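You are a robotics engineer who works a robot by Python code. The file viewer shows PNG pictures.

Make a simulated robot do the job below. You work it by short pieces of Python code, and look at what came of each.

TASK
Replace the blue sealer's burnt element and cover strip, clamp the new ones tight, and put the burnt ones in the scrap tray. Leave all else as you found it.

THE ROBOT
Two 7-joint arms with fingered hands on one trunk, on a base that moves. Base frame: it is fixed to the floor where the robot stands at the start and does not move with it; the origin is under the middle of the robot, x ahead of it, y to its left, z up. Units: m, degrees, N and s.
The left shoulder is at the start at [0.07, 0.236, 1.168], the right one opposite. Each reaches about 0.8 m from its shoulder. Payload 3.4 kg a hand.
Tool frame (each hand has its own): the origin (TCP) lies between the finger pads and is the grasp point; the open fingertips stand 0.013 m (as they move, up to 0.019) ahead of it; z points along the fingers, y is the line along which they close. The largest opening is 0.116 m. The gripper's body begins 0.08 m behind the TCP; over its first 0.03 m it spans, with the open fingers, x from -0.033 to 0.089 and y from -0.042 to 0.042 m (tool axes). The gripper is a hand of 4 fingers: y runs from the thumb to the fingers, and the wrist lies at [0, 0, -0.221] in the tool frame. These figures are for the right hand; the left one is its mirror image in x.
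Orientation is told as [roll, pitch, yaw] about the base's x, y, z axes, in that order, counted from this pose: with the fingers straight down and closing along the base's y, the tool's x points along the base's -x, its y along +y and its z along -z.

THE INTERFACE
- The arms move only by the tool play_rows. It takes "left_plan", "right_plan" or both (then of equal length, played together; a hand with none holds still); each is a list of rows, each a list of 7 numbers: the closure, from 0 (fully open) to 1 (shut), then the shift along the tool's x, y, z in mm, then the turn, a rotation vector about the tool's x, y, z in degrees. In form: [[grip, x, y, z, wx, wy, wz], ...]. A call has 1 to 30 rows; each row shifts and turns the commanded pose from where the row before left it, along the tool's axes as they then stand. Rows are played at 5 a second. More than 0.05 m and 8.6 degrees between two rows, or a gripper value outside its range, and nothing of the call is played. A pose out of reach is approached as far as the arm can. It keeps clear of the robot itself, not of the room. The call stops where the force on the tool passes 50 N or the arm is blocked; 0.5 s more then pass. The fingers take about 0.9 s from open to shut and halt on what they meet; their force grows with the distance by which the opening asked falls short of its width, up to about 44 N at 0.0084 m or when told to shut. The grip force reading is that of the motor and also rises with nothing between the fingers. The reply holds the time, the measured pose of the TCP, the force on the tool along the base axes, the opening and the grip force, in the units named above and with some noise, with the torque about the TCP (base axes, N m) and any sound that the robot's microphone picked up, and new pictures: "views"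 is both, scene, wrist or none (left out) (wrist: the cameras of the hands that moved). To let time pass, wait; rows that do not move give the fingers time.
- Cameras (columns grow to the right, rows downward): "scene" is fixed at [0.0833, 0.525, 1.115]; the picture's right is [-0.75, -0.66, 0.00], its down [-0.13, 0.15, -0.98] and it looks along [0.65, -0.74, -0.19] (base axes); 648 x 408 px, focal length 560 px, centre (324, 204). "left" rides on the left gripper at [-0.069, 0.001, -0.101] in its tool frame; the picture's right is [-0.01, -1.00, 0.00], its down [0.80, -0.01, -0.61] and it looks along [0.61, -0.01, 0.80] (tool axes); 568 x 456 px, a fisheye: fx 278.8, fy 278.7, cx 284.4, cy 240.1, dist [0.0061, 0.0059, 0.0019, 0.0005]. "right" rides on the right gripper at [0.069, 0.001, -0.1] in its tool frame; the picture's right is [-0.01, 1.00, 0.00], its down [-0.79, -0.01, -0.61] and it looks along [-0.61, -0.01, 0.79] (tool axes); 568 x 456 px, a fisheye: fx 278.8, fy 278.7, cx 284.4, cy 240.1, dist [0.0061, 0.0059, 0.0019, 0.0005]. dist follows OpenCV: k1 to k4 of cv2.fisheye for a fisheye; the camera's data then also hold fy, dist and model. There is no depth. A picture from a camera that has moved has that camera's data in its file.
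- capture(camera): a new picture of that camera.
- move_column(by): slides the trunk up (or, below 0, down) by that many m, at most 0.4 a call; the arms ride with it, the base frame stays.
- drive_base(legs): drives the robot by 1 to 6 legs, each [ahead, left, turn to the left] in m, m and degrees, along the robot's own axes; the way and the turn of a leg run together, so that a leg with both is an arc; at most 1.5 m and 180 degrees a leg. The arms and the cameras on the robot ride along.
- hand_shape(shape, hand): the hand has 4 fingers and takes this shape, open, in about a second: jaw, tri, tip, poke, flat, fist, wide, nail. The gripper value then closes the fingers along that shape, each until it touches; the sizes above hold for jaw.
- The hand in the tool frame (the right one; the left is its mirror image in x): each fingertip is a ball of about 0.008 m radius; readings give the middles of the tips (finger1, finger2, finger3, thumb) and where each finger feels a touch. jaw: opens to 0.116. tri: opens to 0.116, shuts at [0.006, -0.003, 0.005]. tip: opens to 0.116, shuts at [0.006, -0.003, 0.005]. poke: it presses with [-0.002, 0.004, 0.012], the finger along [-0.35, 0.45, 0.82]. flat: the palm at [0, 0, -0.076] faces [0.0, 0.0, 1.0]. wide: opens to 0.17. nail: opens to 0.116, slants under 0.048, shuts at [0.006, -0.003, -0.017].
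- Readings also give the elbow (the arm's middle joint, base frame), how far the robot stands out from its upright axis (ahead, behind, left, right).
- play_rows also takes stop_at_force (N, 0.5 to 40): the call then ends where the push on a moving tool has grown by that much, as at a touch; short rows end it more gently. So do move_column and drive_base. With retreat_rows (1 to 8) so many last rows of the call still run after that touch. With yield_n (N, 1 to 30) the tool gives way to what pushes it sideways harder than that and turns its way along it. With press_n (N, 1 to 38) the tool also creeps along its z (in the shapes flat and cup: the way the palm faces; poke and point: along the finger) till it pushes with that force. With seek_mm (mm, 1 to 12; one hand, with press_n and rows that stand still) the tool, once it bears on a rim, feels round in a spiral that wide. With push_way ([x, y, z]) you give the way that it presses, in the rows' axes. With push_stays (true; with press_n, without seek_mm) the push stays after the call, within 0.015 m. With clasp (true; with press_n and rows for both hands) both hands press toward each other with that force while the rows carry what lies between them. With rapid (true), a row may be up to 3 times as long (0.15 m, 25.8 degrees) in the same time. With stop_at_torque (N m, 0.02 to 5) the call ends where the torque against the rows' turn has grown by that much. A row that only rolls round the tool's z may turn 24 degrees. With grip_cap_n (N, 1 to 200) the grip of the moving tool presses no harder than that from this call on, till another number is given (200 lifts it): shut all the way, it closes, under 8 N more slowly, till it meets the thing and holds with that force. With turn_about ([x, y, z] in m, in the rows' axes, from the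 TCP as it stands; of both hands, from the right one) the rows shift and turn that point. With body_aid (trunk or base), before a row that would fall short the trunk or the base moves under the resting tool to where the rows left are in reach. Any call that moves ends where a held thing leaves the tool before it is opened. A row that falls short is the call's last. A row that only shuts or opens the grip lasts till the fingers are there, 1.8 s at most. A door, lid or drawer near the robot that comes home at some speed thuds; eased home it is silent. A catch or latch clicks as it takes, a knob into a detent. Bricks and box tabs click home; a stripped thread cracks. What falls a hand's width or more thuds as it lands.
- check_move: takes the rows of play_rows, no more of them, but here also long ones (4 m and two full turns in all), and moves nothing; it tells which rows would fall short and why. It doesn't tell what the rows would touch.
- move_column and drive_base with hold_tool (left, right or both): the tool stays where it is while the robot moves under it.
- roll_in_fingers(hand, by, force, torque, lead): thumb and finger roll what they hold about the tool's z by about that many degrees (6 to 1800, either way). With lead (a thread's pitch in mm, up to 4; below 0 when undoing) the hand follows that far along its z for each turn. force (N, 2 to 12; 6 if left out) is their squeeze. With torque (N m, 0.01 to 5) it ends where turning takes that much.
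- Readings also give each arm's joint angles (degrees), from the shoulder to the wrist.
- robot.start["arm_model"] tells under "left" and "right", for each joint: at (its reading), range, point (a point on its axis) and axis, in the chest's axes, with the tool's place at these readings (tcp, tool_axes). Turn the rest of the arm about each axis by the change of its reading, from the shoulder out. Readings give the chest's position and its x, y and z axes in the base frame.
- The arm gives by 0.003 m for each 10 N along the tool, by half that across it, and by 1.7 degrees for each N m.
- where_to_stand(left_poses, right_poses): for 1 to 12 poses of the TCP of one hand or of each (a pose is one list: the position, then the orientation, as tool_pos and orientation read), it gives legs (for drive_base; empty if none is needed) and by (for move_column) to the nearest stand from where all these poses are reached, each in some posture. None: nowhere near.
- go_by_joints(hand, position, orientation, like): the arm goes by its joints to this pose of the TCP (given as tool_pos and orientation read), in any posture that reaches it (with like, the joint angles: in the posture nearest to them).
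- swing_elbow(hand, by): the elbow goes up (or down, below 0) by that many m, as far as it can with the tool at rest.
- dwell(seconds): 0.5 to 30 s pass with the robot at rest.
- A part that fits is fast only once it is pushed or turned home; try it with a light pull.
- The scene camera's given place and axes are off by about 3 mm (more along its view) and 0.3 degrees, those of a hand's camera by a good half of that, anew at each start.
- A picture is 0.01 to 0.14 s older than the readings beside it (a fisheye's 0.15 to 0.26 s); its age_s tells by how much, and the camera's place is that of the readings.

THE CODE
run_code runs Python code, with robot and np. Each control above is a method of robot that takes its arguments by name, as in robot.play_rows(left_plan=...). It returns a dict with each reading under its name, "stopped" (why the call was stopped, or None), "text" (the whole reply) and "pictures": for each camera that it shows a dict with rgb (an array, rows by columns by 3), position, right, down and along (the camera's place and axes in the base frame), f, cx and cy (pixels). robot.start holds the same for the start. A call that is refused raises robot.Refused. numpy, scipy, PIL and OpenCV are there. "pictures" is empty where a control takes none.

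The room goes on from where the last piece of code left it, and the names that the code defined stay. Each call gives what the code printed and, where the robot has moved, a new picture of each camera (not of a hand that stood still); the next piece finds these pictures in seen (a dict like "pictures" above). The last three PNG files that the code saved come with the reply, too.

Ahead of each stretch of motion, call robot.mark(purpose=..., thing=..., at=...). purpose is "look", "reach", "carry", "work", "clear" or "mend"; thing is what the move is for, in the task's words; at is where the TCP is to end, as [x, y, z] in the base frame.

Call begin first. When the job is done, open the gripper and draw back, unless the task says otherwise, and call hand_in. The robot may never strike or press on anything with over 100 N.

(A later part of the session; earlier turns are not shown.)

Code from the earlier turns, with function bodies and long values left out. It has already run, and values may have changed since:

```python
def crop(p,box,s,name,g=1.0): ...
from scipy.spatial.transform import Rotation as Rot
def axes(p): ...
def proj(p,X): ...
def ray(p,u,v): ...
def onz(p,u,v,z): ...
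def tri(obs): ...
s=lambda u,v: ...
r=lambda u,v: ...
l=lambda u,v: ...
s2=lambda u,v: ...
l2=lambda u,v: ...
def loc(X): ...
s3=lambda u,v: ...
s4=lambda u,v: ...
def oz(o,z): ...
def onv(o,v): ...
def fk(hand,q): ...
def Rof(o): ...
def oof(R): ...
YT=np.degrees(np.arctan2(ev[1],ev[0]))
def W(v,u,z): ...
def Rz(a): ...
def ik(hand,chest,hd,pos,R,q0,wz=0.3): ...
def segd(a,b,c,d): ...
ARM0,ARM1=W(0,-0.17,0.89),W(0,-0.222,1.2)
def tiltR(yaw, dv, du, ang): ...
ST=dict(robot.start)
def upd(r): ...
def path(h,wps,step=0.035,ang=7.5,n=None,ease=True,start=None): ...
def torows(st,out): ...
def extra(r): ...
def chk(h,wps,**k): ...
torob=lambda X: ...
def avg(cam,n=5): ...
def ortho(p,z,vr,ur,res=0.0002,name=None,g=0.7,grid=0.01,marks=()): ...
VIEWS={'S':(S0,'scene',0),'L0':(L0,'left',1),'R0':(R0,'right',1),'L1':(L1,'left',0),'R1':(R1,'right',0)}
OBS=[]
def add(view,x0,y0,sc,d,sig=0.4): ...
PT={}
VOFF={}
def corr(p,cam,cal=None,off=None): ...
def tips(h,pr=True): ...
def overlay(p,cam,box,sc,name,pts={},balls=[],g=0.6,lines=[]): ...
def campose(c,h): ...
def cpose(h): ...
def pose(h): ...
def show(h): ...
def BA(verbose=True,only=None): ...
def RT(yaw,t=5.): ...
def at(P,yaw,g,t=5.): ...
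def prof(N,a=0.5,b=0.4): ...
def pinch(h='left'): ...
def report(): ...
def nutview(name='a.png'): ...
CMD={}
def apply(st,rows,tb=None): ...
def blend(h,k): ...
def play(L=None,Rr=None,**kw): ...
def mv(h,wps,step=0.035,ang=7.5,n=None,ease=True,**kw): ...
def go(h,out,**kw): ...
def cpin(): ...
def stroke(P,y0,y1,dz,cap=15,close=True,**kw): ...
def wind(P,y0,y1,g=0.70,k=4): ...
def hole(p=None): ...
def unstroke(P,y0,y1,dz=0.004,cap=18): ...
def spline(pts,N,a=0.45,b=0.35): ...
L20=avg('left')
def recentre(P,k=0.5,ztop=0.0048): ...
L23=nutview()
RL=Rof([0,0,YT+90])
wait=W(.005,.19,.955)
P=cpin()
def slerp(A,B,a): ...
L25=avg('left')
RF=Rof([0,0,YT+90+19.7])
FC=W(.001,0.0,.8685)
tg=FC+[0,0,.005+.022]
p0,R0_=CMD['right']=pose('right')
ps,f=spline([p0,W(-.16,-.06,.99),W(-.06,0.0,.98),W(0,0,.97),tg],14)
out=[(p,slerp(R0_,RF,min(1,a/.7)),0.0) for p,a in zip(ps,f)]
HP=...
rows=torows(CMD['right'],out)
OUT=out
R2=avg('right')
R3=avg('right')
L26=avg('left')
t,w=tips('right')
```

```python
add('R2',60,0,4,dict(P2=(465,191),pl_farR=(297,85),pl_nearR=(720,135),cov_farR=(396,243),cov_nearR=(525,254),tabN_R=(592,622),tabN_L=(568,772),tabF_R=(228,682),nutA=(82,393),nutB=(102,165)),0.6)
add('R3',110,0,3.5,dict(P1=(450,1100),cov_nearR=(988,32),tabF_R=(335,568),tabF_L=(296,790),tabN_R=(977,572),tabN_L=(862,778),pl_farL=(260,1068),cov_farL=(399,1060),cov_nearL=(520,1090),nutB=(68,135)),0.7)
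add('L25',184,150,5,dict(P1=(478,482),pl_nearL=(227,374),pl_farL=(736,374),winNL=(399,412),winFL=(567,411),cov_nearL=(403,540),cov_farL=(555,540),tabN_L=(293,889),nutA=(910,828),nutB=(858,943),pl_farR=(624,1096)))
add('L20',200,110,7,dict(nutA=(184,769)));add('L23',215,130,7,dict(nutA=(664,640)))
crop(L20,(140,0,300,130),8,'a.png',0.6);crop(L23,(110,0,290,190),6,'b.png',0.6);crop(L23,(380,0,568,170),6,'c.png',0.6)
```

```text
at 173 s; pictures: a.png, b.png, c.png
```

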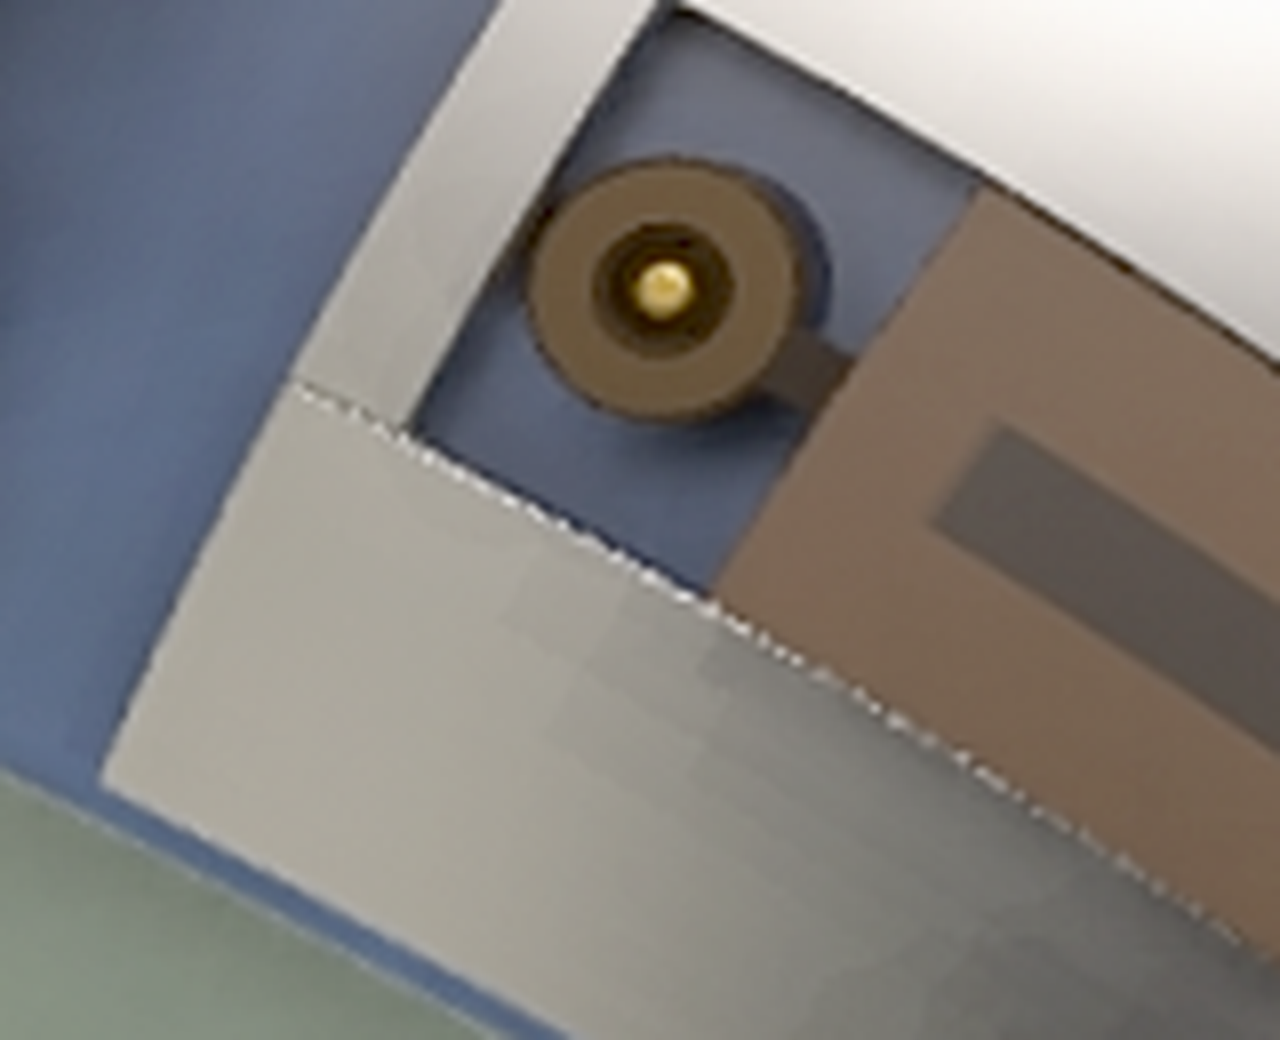

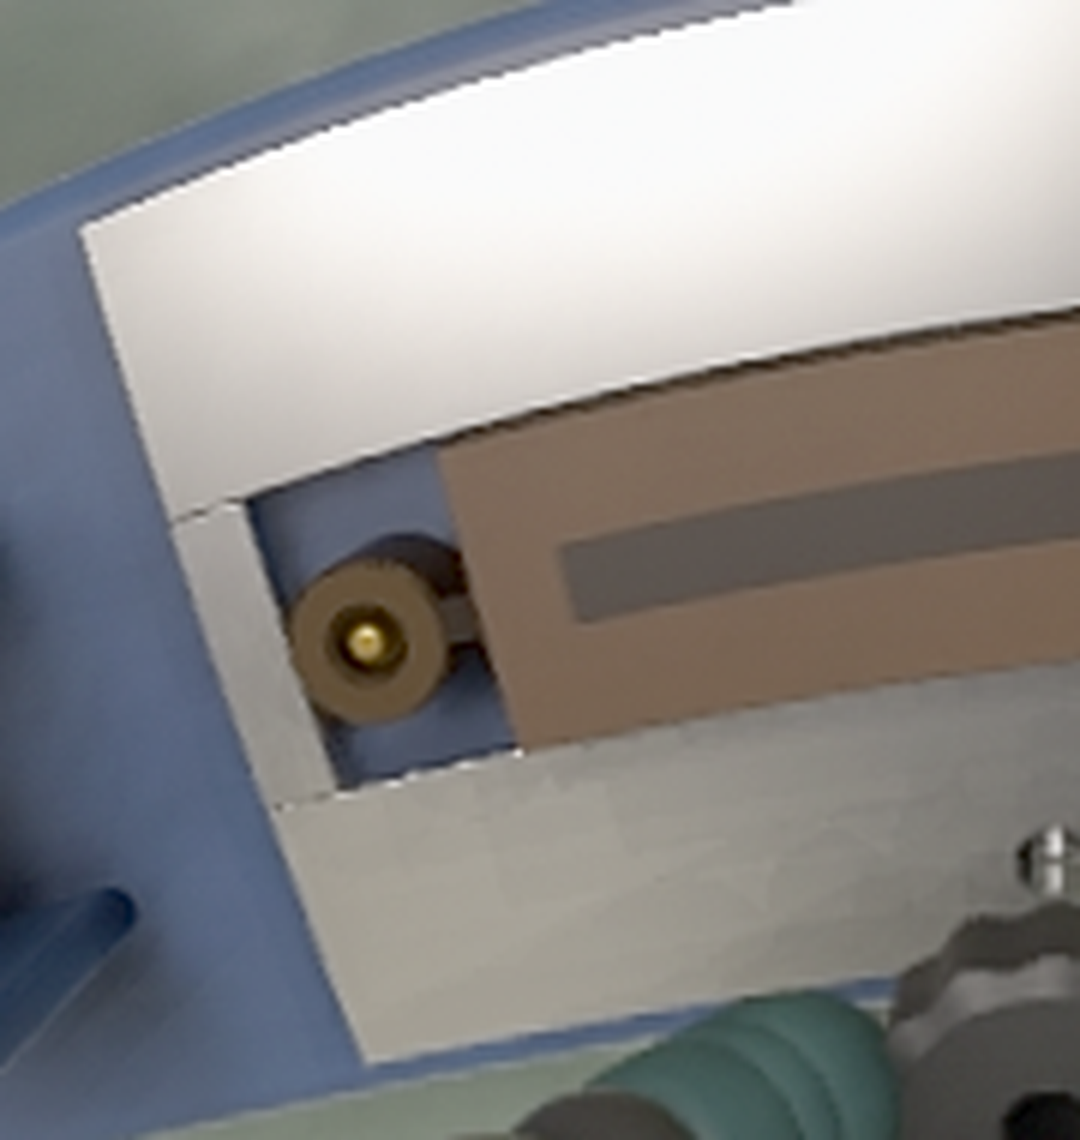

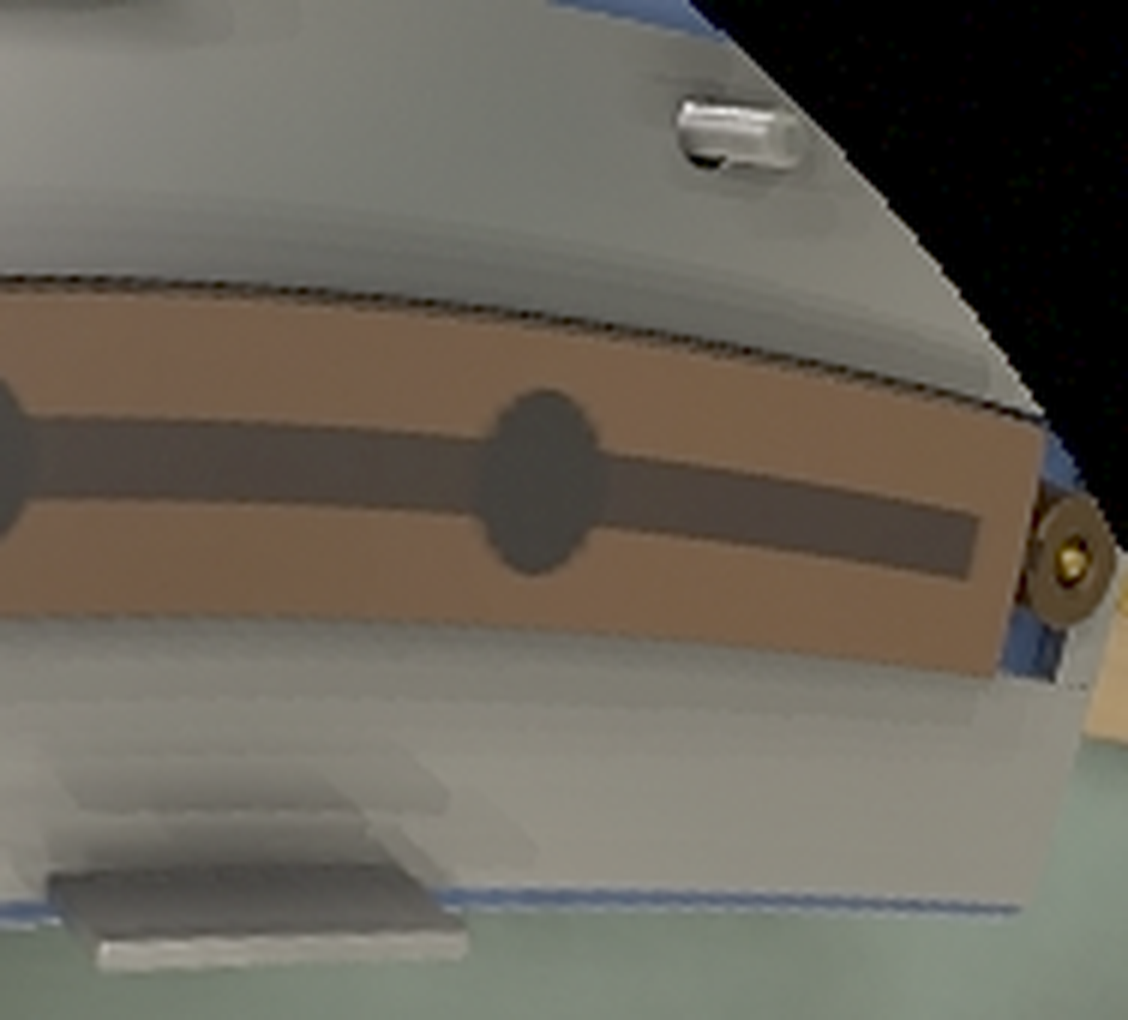

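```python
add('L20',140,0,8,dict(P2=(664,290),pl_farR=(102,781),cov_nearR=(984,187),cov_farR=(709,600),winFR=(410,430),winNR=(668,3)))
add('L23',110,0,6,dict(P2=(367,642),pl_farR=(366,1064),pl_nearR=(81,230),cov_nearR=(438,448),cov_farR=(526,751),winFR=(339,790),winNR=(246,501)))
add('L23',380,0,6,dict(P1=(1072,562),pl_farL=(1021,906),cov_nearL=(1044,428),cov_farL=(995,676),tabF_R=(100,957),tabF_L=(467,940)))
add('R2',60,0,4,dict(winFR=(422,138),winNR=(560,154)),0.6)
BA()
def truepose(view,h):
    """tool pose as the fitted view says"""
    q=corr(VIEWS[view][0],h,None,VOFF[view]);q0=corr(VIEWS[view][0],h);p,R=campose(VIEWS[view][0],h)
    dR=axes(q).T@axes(q0);return q['position']+dR@(p-q0['position']),dR@R
p,R=truepose('R3','right');print(loc(p),oof(R))
for k in ['tabN_L','tabN_R','tabF_L','tabF_R']: print(k,(1000*R.T@(PT[k]-p)).round(1))
print(loc(CMD['right'][0]))
```

```text
A [-32.3  59.4 880. ] [0.4 0.3 1.7]
B [ 35.4 -59.9 880.3] [0.4 0.5 1.7]
P1 [  1.2 112.6 866.5] [0.3 0.3 1.7]
P2 [   1.9 -112.8  867.3] [0.4 0.6 1.7]
pl_nearL [-41.6 130.1 859.8] [0.4 0.4 1.7]
pl_farL [ 44.3 130.4 859.2] [0.4 0.4 1.7]
pl_nearR [ -40.3 -130.9  860.4] [0.5 0.6 1.8]
tabN_L [-39.8   2.7 875.2] [0.3 0.4 1.7]
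tabN_R [-39.6 -33.6 875.1] [0.4 0.4 1.7]
tabF_L [ 42.9  33.3 874.9] [0.4 0.4 1.7]
tabF_R [ 43.2  -3.9 874.8] [0.4 0.4 1.7]
cov_farL [ 14.7 101.5 868. ] [0.3 0.3 1.7]
cov_farR [  14.7 -101.4  869.3] [0.4 0.5 1.7]
pl_farR [  44.9 -130.3  860.8] [0.5 0.7 1.8]
ringR [  9.8 191.1 817.9] [0.5 0.5 1.8]
ringL [ 13.7 416.8 817.1] [1.  1.3 1.9]
boardNR [-68.  177.2 806.4] [0.5 0.6 1.8]
covNR [-48.7 198.2 820.2] [0.5 0.6 1.8]
flNR [-59.2 198.5 808.3] [0.5 0.6 1.8]
covFL [-25.9 402.3 819.7] [0.9 1.3 1.9]
covNL [-52.1 402.3 820.2] [0.9 1.3 1.9]
flNL [-63.1 402.4 808. ] [0.9 1.3 1.9]
boardNL [-71.3 445.7 805. ] [1.  1.4 1.9]
covFR [-22.6 198.3 819.7] [0.5 0.6 1.8]
flFR [-11.9 198.5 808.9] [0.5 0.6 1.8]
cov_nearL [-12.  101.4 868.4] [0.3 0.3 1.7]
cov_nearR [ -11.7 -101.8  868.7] [0.4 0.5 1.7]
winNL [-13.1 122.2 859.5] [0.4 0.4 1.7]
winFL [ 15.6 122.5 859.6] [0.4 0.4 1.7]
nutA [124.5 -51.9 818.9] [0.8 0.6 1.9]
nutB [103.2 -55.1 854. ] [0.7 0.8 1.9]
winFR [  16.  -122.1  862.5] [0.5 0.7 2. ]
winNR [ -11.8 -122.4  861.6] [0.5 0.6 1.9]
S 0.29 [-0.  0.  0.] [0. 0. 0.]
L0 0.33 [-0.2  0.7  0. ] [0.04 0.11 0.06]
R0 0.52 [ 0.2 -0.3 -0.4] [-0.08 -0.05 -0.06]
L1 0.3 [ 0.2 -0.9 -1.1] [-0.05  0.02 -0.11]
L2 0.51 [-0.9 -0.4 -0.2] [-0.07 -0.05 -0.1 ]
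L3 0.28 [0.5 0.9 0.1] [ 0.02 -0.06 -0.06]
L4 0.21 [ 0.3  0.2 -0.4] [ 0.01 -0.    0.03]
L5 0.2 [-0.1 -0.5  1.7] [ 0.06 -0.08 -0.07]
L20 0.24 [0.4 0.2 1.6] [ 0.04 -0.05  0.07]
L23 0.4 [-0.3  0.2 -1.7] [-0.06  0.09  0.21]
L25 0.26 [ 0.1 -0.1  0.1] [-0.01 -0.04  0.05]
R2 12.65 [ 0.3 -0.   0.5] [-0.04 -0.06  0.07]
R3 0.78 [-0.6  0.2 -0.1] [ 0.1   0.07 -0.08]
scene [-0.1 -0.1 -6.4] [-0.22 -0.04 -0.  ]
left [ 0.2 -1.3  1.4] [-0.02  0.07  0.04]
right [0.1 2.3 0. ] [-0.11 -0.04  0.01]
[0.0018 0.0013 0.896 ] [-0.0196  0.0121 89.862 ]
tabN_L [-15.3  38.7  20.8]
tabN_R [19.  50.7 20.9]
tabF_L [-16.4 -49.4  21.1]
tabF_R [ 18.8 -37.2  21.2]
[0.0014 0.0002 0.8956]
at 173 s; pictures: none, as the robot has not moved
```

```python
OBS[:]=[(o[0],'nutA',*o[2:]) if (o[0]=='R3' and o[1]=='nutB') else o for o in OBS];PT.pop('nutB');BA(only=['nutA','nutB','P1','P2'])
p,R=CMD['right'];tg=p+R@np.array([.002,-.0003,.024])
robot.mark(purpose='reach',thing="the clamp frame",at=tg.tolist())
go('right',[(tg+[0,0,.018],R,0),(tg+[0,0,.009],R,0),(tg+[0,0,.003],R,0),(tg,R,0)])
R4=avg('right');L27=avg('left');t,w=tips('right')
overlay(R4,'right',(110,110,460,300),4,'a.png',PT,w)
overlay(L27,'left',(204,260,364,380),8,'b.png',PT,w)
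```

```text
P1 [  1.2 112.6 866.5] [0.3 0.3 1.7]
P2 [   1.9 -112.9  867. ] [0.4 0.6 1.8]
nutA [124.3 -52.1 818.8] [0.7 0.6 1.9]
nutB [ 121.3 -111.8  819.9] [0.9 1.  2. ]
S 0.29 [-0.  0.  0.] [0. 0. 0.]
L0 0.33 [-0.1  0.7  0. ] [0.05 0.1  0.06]
R0 0.52 [ 0.1 -0.3 -0.3] [-0.07 -0.06 -0.08]
L1 0.3 [ 0.2 -1.  -1.1] [-0.03  0.02 -0.1 ]
L2 0.51 [-0.9 -0.4 -0.3] [-0.05 -0.06 -0.09]
L3 0.28 [0.5 0.9 0.1] [ 0.03 -0.06 -0.06]
L4 0.2 [ 0.3  0.2 -0.4] [ 0.01 -0.01  0.02]
L5 0.21 [-0.1 -0.5  1.7] [ 0.08 -0.08 -0.09]
L20 0.24 [0.4 0.1 1.6] [ 0.03 -0.04  0.06]
L23 0.4 [-0.3  0.1 -1.7] [-0.06  0.1   0.19]
L25 0.25 [ 0.1 -0.   0.1] [-0.05 -0.07  0.04]
R2 0.65 [ 0.5 -0.   0.2] [-0.02  0.05 -0.02]
R3 0.56 [-0.7  0.3  0.1] [0.05 0.01 0.04]
scene [-0.3 -0.1 -6.6] [-0.23 -0.03  0.02]
left [ 0.1 -1.4  1.4] [-0.03  0.07  0.07]
right [-0.3  2.4  0.1] [-0.06  0.02  0.03]
right loc [  2.6  -1.5 871.2] rd [  3.8  -0.8 870.4] ori [-0.12  0.17 90.01] F [1.0, 1.0, -0.8] T [0.05, 0.01, -0.02] gap 0.1157 gf 0.0 elb [-0.15 -0.27  1.13] q [80.8, -19.5, -94.9, 60.7, -96.9, 84.1, 46.3]
   meas-cmd [ 0.3  0.  -0.4]
  > right joints allow a turn about the tool's z of: [130.0, -210.0]
tips tool [[18.6, 66.4, 5.4], [-19.2, 65.7, 5.0], [-18.9, -66.2, 5.2], [18.4, -65.3, 5.1]] 
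 loc [[-53.5, -41.5, 865.7], [-65.7, -5.7, 866.0], [58.6, 38.6, 866.1], [70.3, 3.2, 866.3]]
at 174 s; pictures: scene, right, a.png, b.png
```

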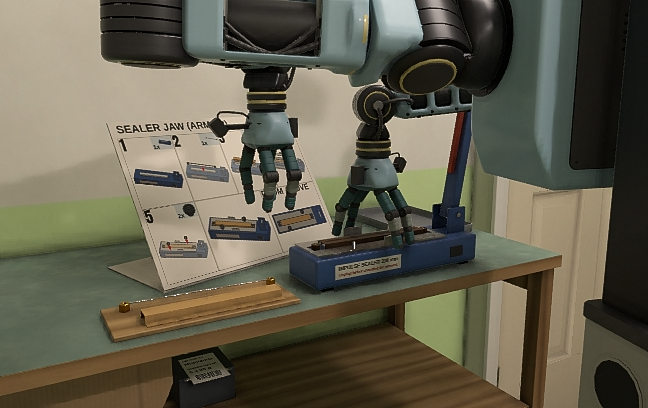

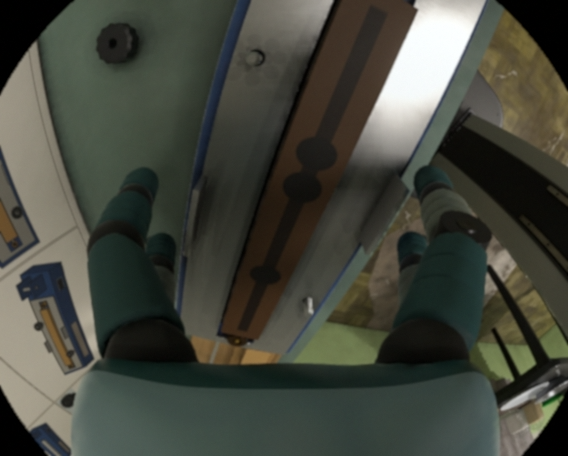

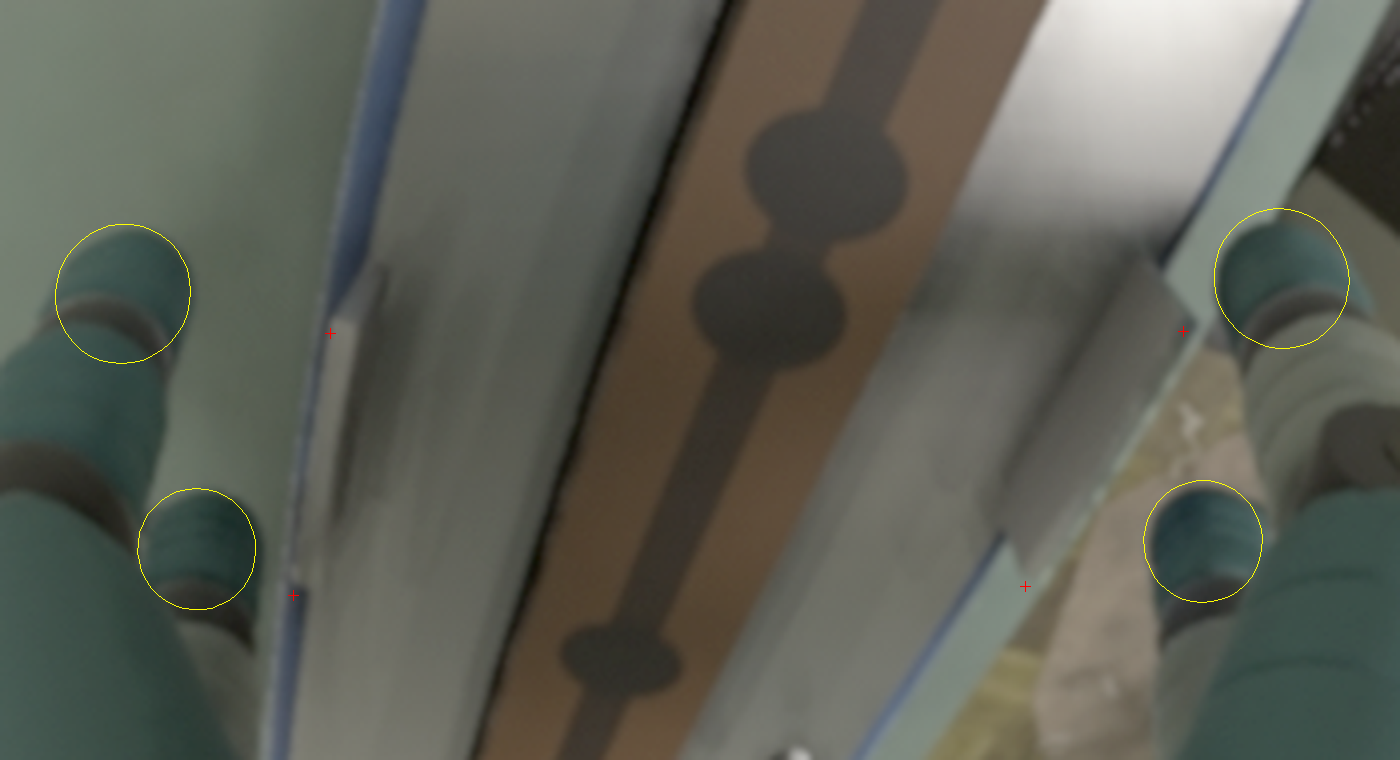

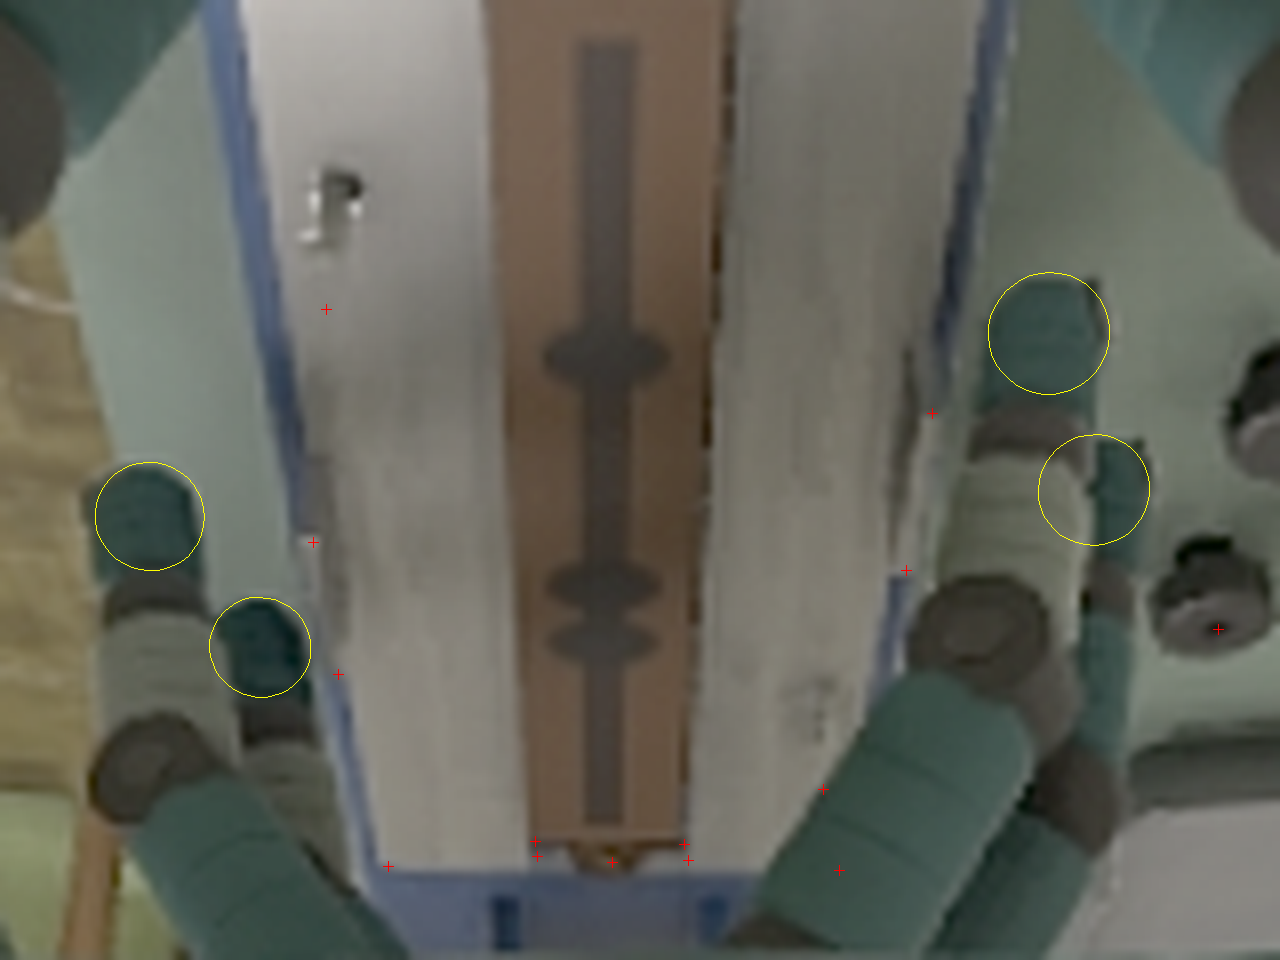

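```python
p,R=CMD['right']
go('right',[(p,R,.15),(p,R,1.0)],grip_cap_n=20)
R5=avg('right');L28=avg('left');t,w=tips('right')
overlay(R5,'right',(110,110,460,300),4,'a.png',PT,w)
overlay(L28,'left',(204,260,364,380),8,'b.png',PT,w)
```

```text
right loc [  2.4  -3.  871.3] rd [  2.6  -1.5 871.4] ori [-0.04  0.1  89.57] F [-2.3, -0.7, 2.1] T [0.05, 0.06, -0.19] gap 0.099 gf 20.0 elb [-0.15 -0.27  1.13] q [80.8, -19.5, -94.8, 60.6, -96.8, 84.2, 46.5]
   meas-cmd [-0.  -1.4 -0.2]
  > right_touch: [[0.0178, 0.0515, -0.0032], [-0.0169, 0.04, 0.0092], [-0.0195, -0.0516, -0.0034], [0.0163, -0.0399, 0.0075]]
  > right joints allow a turn about the tool's z of: [130.0, -210.0]
tips tool [[19.0, 56.5, 6.1], [-19.6, 45.4, 7.3], [-18.5, -56.6, 5.7], [18.7, -45.1, 8.0]] 
 loc [[-44.6, -39.6, 865.2], [-46.9, 0.5, 863.9], [49.7, 33.2, 865.6], [51.2, -5.7, 863.4]]
at 175 s; pictures: scene, right, a.png, b.png
```

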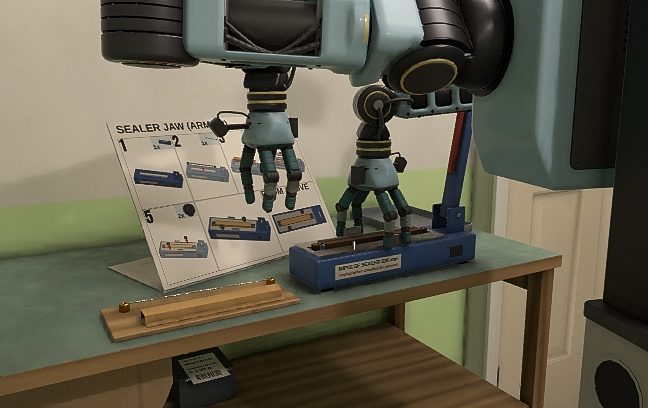

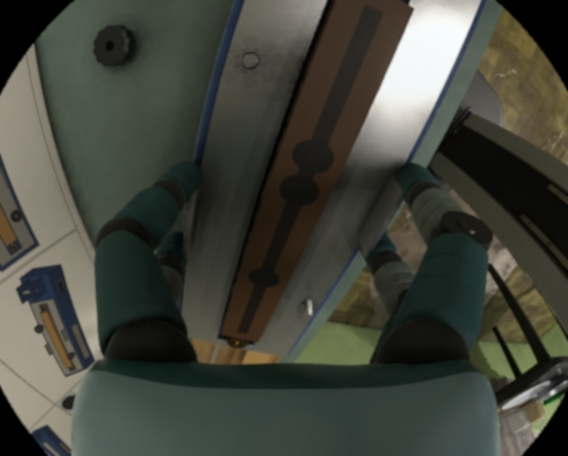

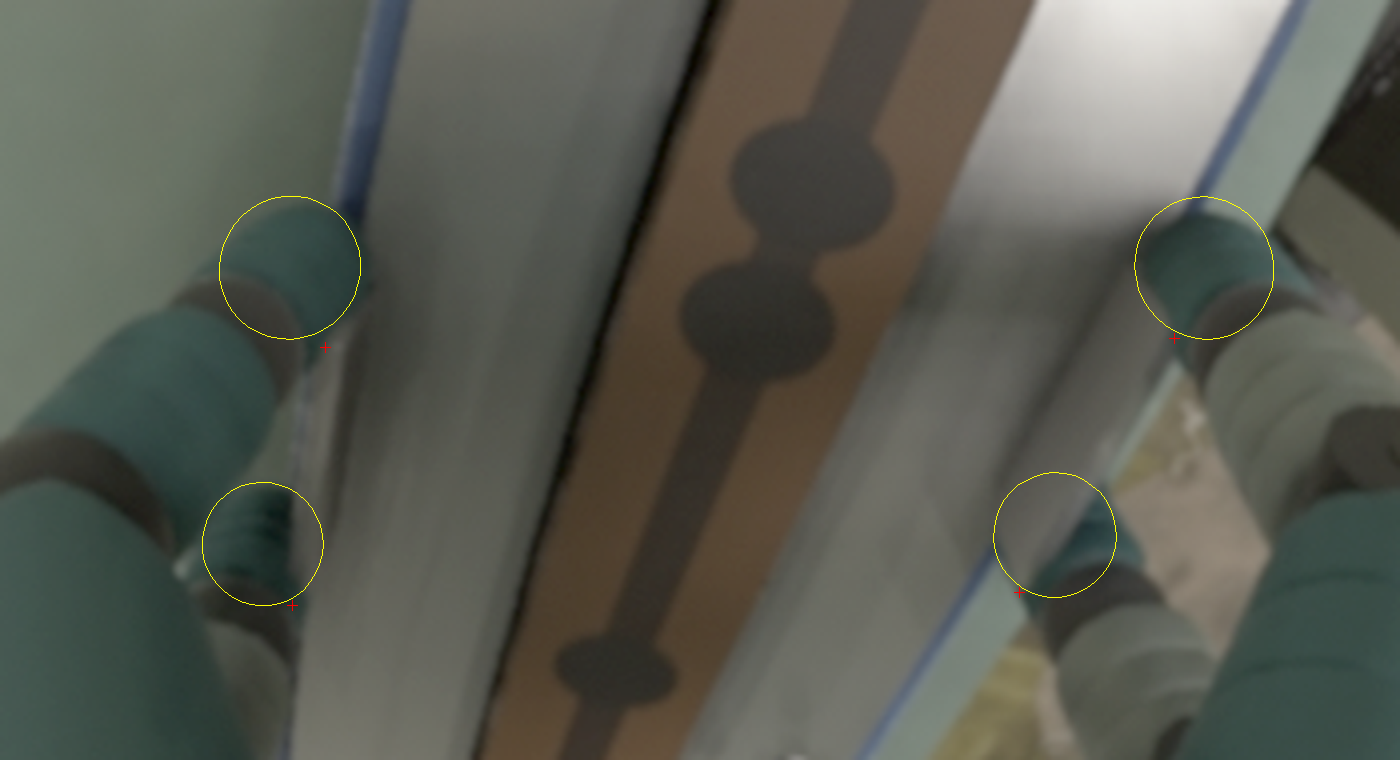

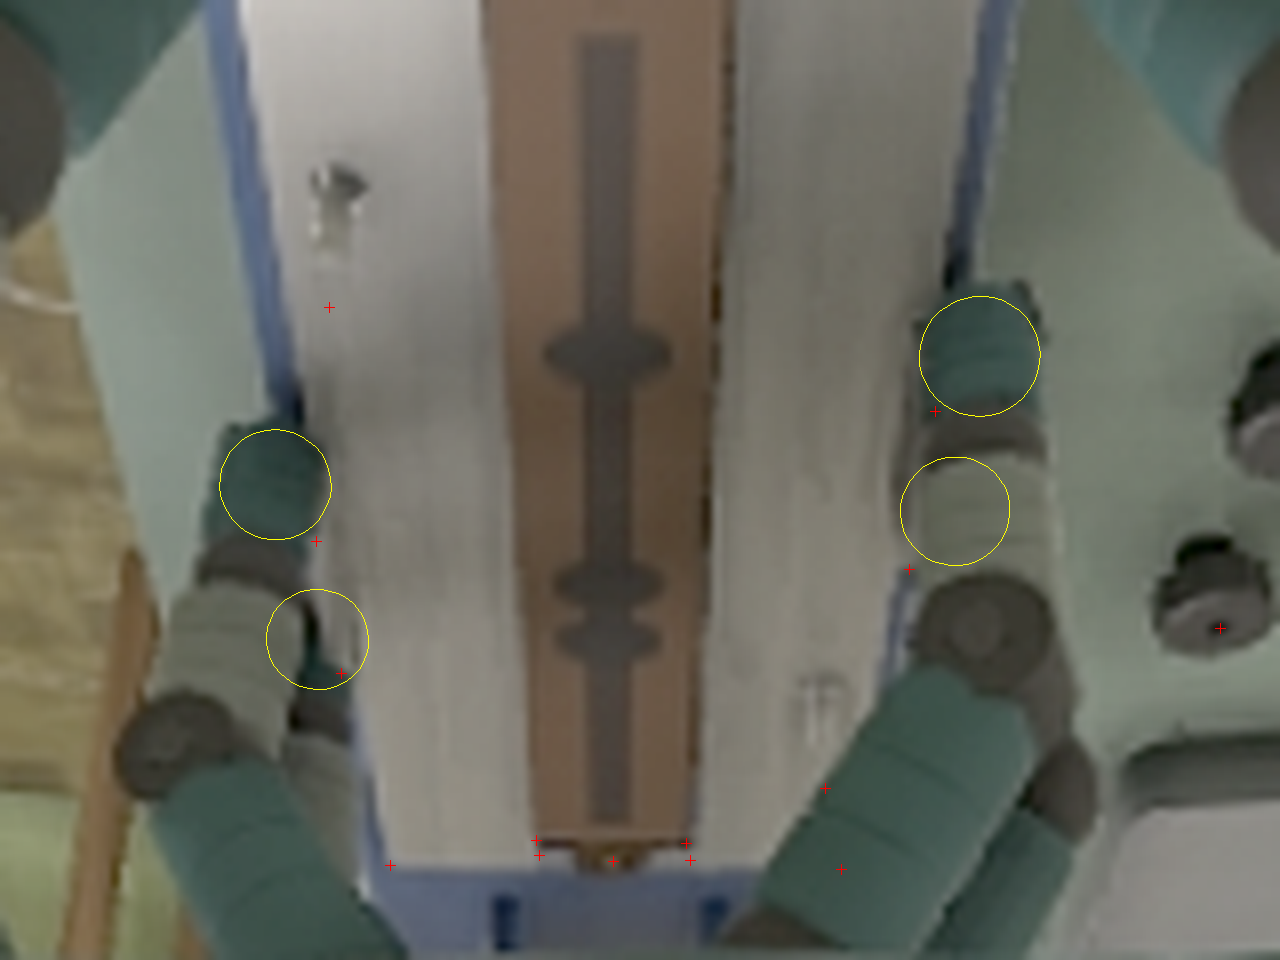

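```python
p,R=CMD['right'];R=Rz(-1.0)@R;p=p+np.array([-.0004,-.0001,0])
robot.mark(purpose='carry',thing="the clamp frame, off its studs",at=(p+[0,0,.03]).tolist())
go('right',[(p+[0,0,z],R,1.0) for z in [.0005,.003,.007,.012,.017,.022,.027]],stop_at_force=9)
R6=avg('right');L29=avg('left');S29=avg('scene');t,w=tips('right')
crop(S29,(285,190,465,280),7,'a.png',0.7)
overlay(L29,'left',(204,210,364,380),7,'b.png',PT,w)
```

```text
right loc [  2.7  -3.4 874.8] rd [  2.2  -3.6 874.3] ori [ 0.02  0.46 87.95] F [-2.8, -3.6, -0.8] T [-0.22, 0.02, -0.39] gap 0.0967 gf 19.9 elb [-0.15 -0.27  1.13] q [81.3, -19.4, -94.7, 61.2, -96.6, 84.8, 48.6]
   meas-cmd [  0.6  -1.6 -23.7]
STOPPED stopped in row 5 (right hand): the force on the tool changed by as much as was asked; the commanded pose now lies on the row's line, as far along as the tool got
  > right_touch: [[0.0177, 0.0494, -0.0003], [-0.0165, 0.0404, 0.0097], [-0.02, -0.0508, -0.0024], [0.017, -0.0403, 0.0096]]
  > right joints allow a turn about the tool's z of: [120.0, -220.0]
  > stopped in row 5 (right hand): the force on the tool changed by as much as was asked; the commanded pose now lies on the row's line, as far along as the tool got
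tips tool [[19.0, 55.2, 5.8], [-19.6, 45.4, 7.3], [-18.9, -55.7, 6.1], [18.1, -41.6, 6.8]] 
 loc [[-44.1, -38.4, 869.1], [-46.5, 1.4, 867.3], [50.0, 31.5, 868.5], [47.8, -8.0, 868.1]]
at 177 s; pictures: scene, right, a.png, b.png
```

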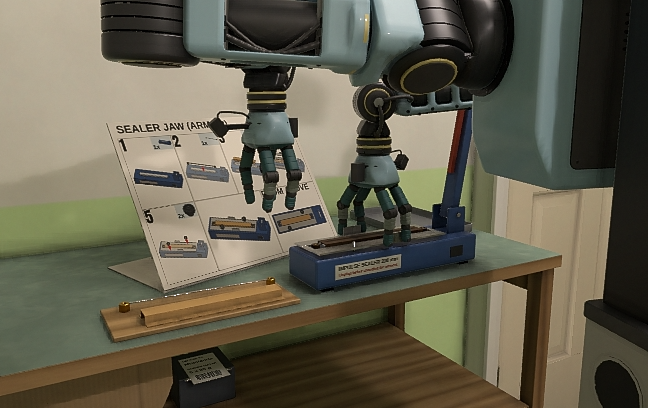

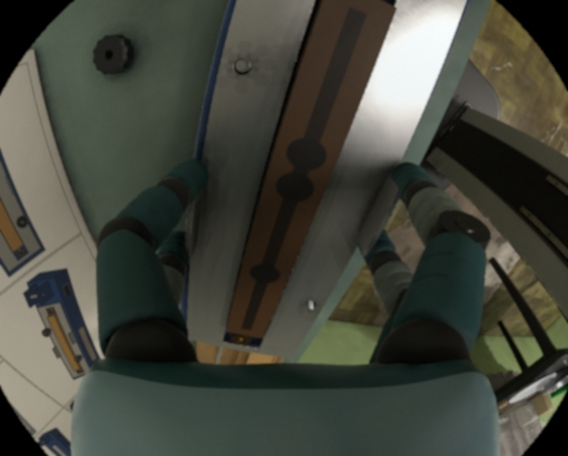

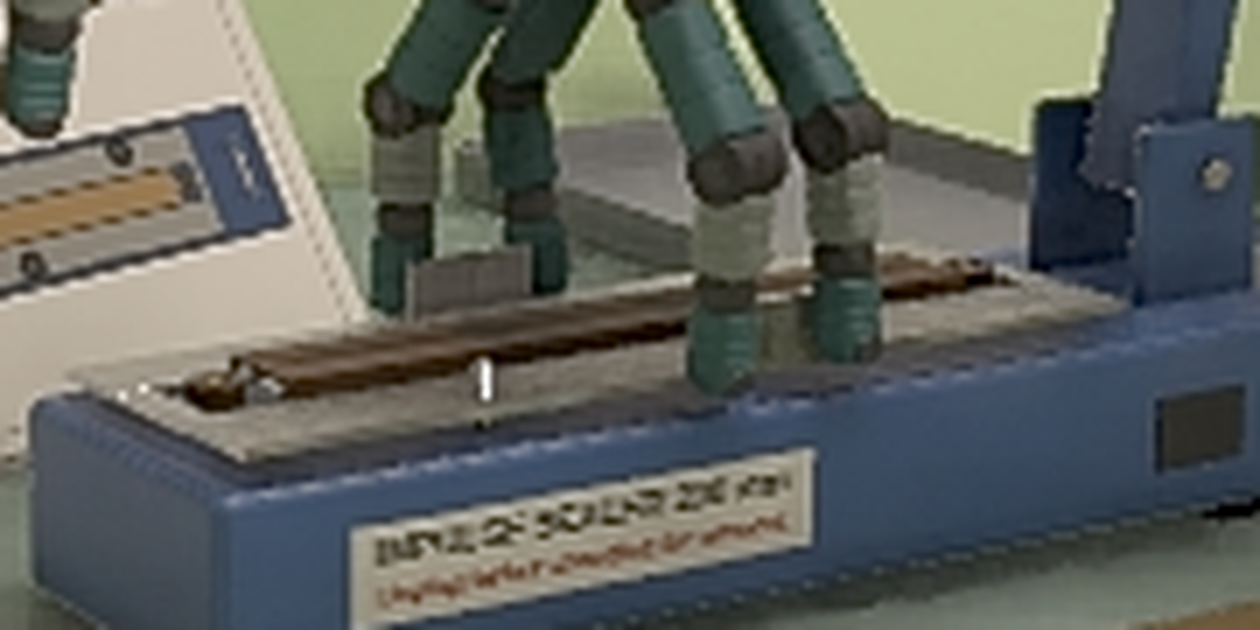

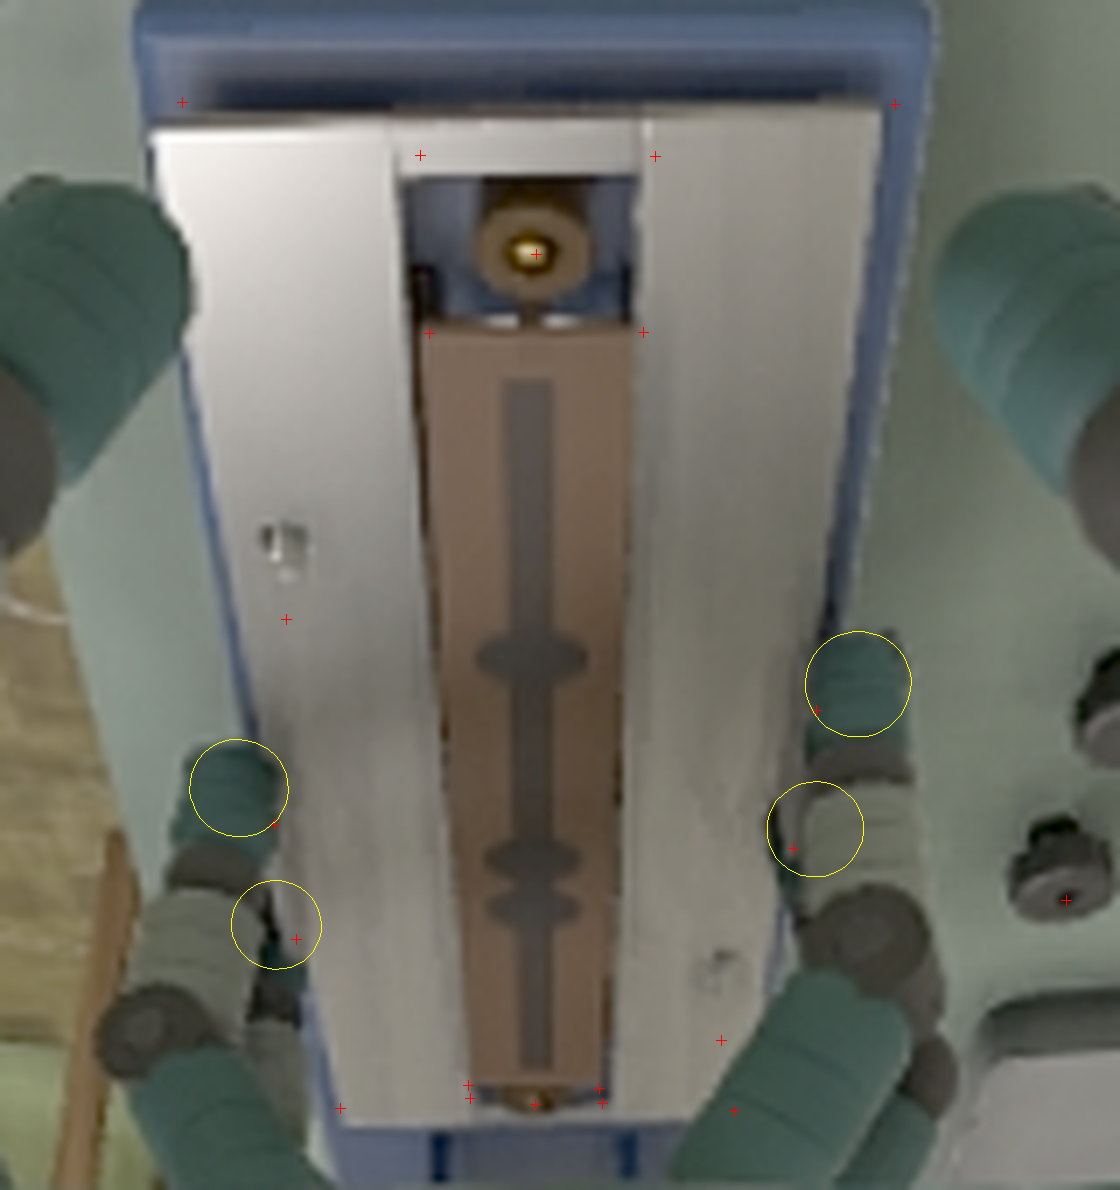

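```python
p,R=CMD['right'];print(loc(p),oof(R))
PINR=np.array([0.019,0,0.0065])
RF2=Rof([0,0,YT+90+8])@Rot.from_euler('y',-5,degrees=True).as_matrix()
FP=W(.0021,-.0002,.8675);tg=FP-RF2@PINR
robot.mark(purpose='mend',thing="the clamp frame, set back and pinch anew",at=tg.tolist())
p1=p.copy();p1[2]=.8716
go('right',[((p+p1)/2,R,1.0),(p1,R,1.0),(p1,R,0.1),(p1,R,0.0)])
R7=avg('right');L30=avg('left');t,w=tips('right')
overlay(L30,'left',(204,210,364,380),7,'b.png',PT,w)
```

```text
[ 0.0029 -0.0028  0.875 ] [ 0.0232  0.4596 87.9549]
right loc [  2.2  -1.3 872.7] rd [  2.1  -0.6 874. ] ori [-0.16  0.11 88.67] F [0.4, 0.3, -0.5] T [0.02, 0.0, -0.01] gap 0.115 gf 0.1 elb [-0.15 -0.27  1.13] q [81.1, -19.4, -94.7, 61.2, -96.7, 84.2, 47.8]
   meas-cmd [-0.7  1.5  1.1]
  > right joints allow a turn about the tool's z of: [120.0, -220.0]
tips tool [[18.7, 66.1, 3.7], [-19.1, 66.6, 4.0], [-18.4, -66.9, 4.3], [18.0, -65.8, 4.6]] 
 loc [[-54.6, -40.0, 868.8], [-67.0, -4.3, 868.5], [59.9, 37.3, 868.5], [70.3, 2.4, 868.3]]
at 179 s; pictures: scene, right, b.png
```

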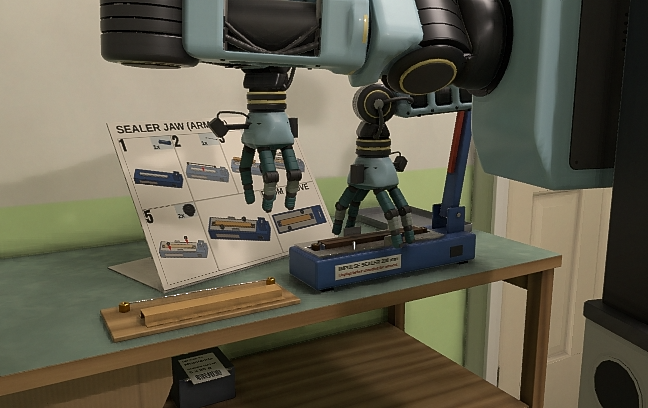

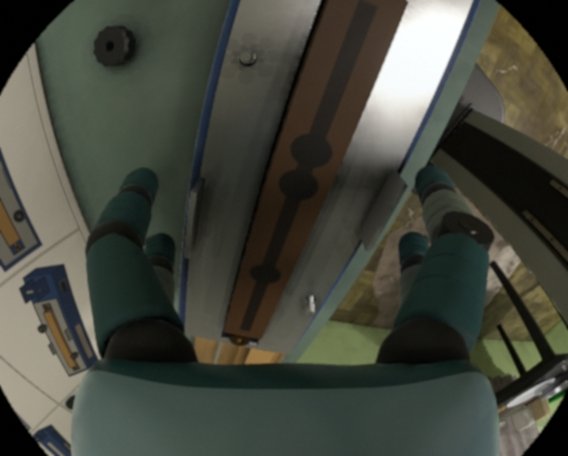

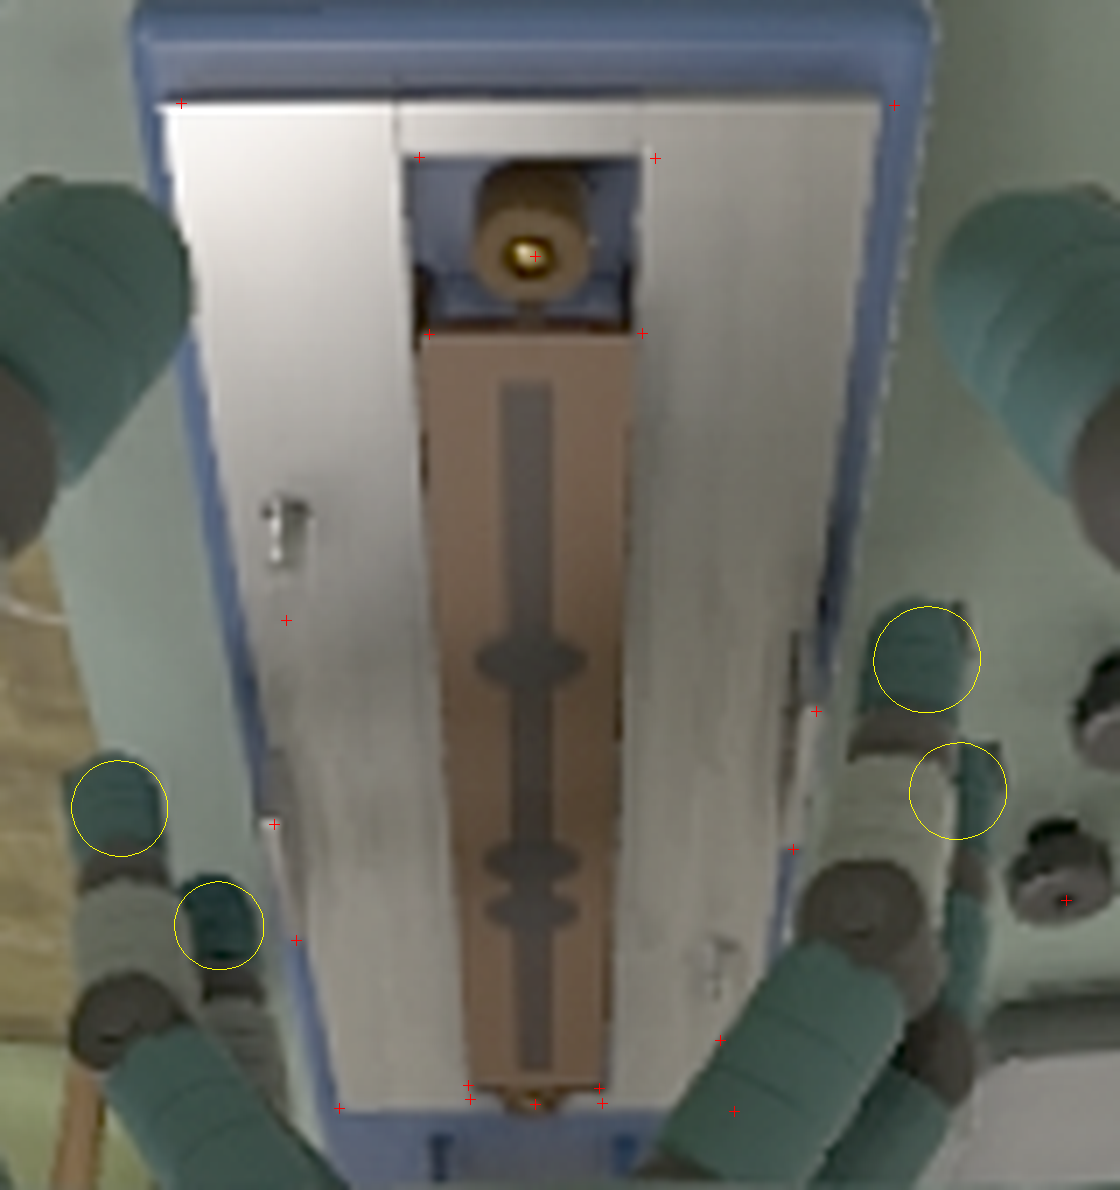

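```python
FP=W(.0021,-.0011,.8672);tg=FP-RF2@PINR
mv('right',[(tg,RF2,0.10)],step=0.008,ang=4)
t,w=tips('right')
R8=avg('right');overlay(R8,'right',(110,110,460,300),4,'a.png',PT,w)
```

```text
right loc [  0.5  16.9 876.3] rd [ -1.1  18.2 877. ] ori [ 0.1  -5.47 79.03] F [0.6, -0.1, -0.7] T [0.01, 0.01, 0.01] gap 0.1042 gf 0.1 elb [-0.15 -0.27  1.13] q [79.6, -19.0, -92.5, 61.2, -96.0, 81.4, 56.8]
   meas-cmd [ 0.9 -0.2  1. ]
  > right joints allow a turn about the tool's z of: [110.0, -220.0]
tips tool [[19.2, 58.7, 4.8], [-18.7, 60.5, 4.3], [-19.1, -59.0, 4.9], [18.4, -60.0, 4.9]] 
 loc [[-54.7, -10.5, 869.8], [-62.2, 26.4, 873.9], [55.8, 45.2, 873.1], [62.5, 8.4, 869.6]]
at 181 s; pictures: scene, right, a.png
```

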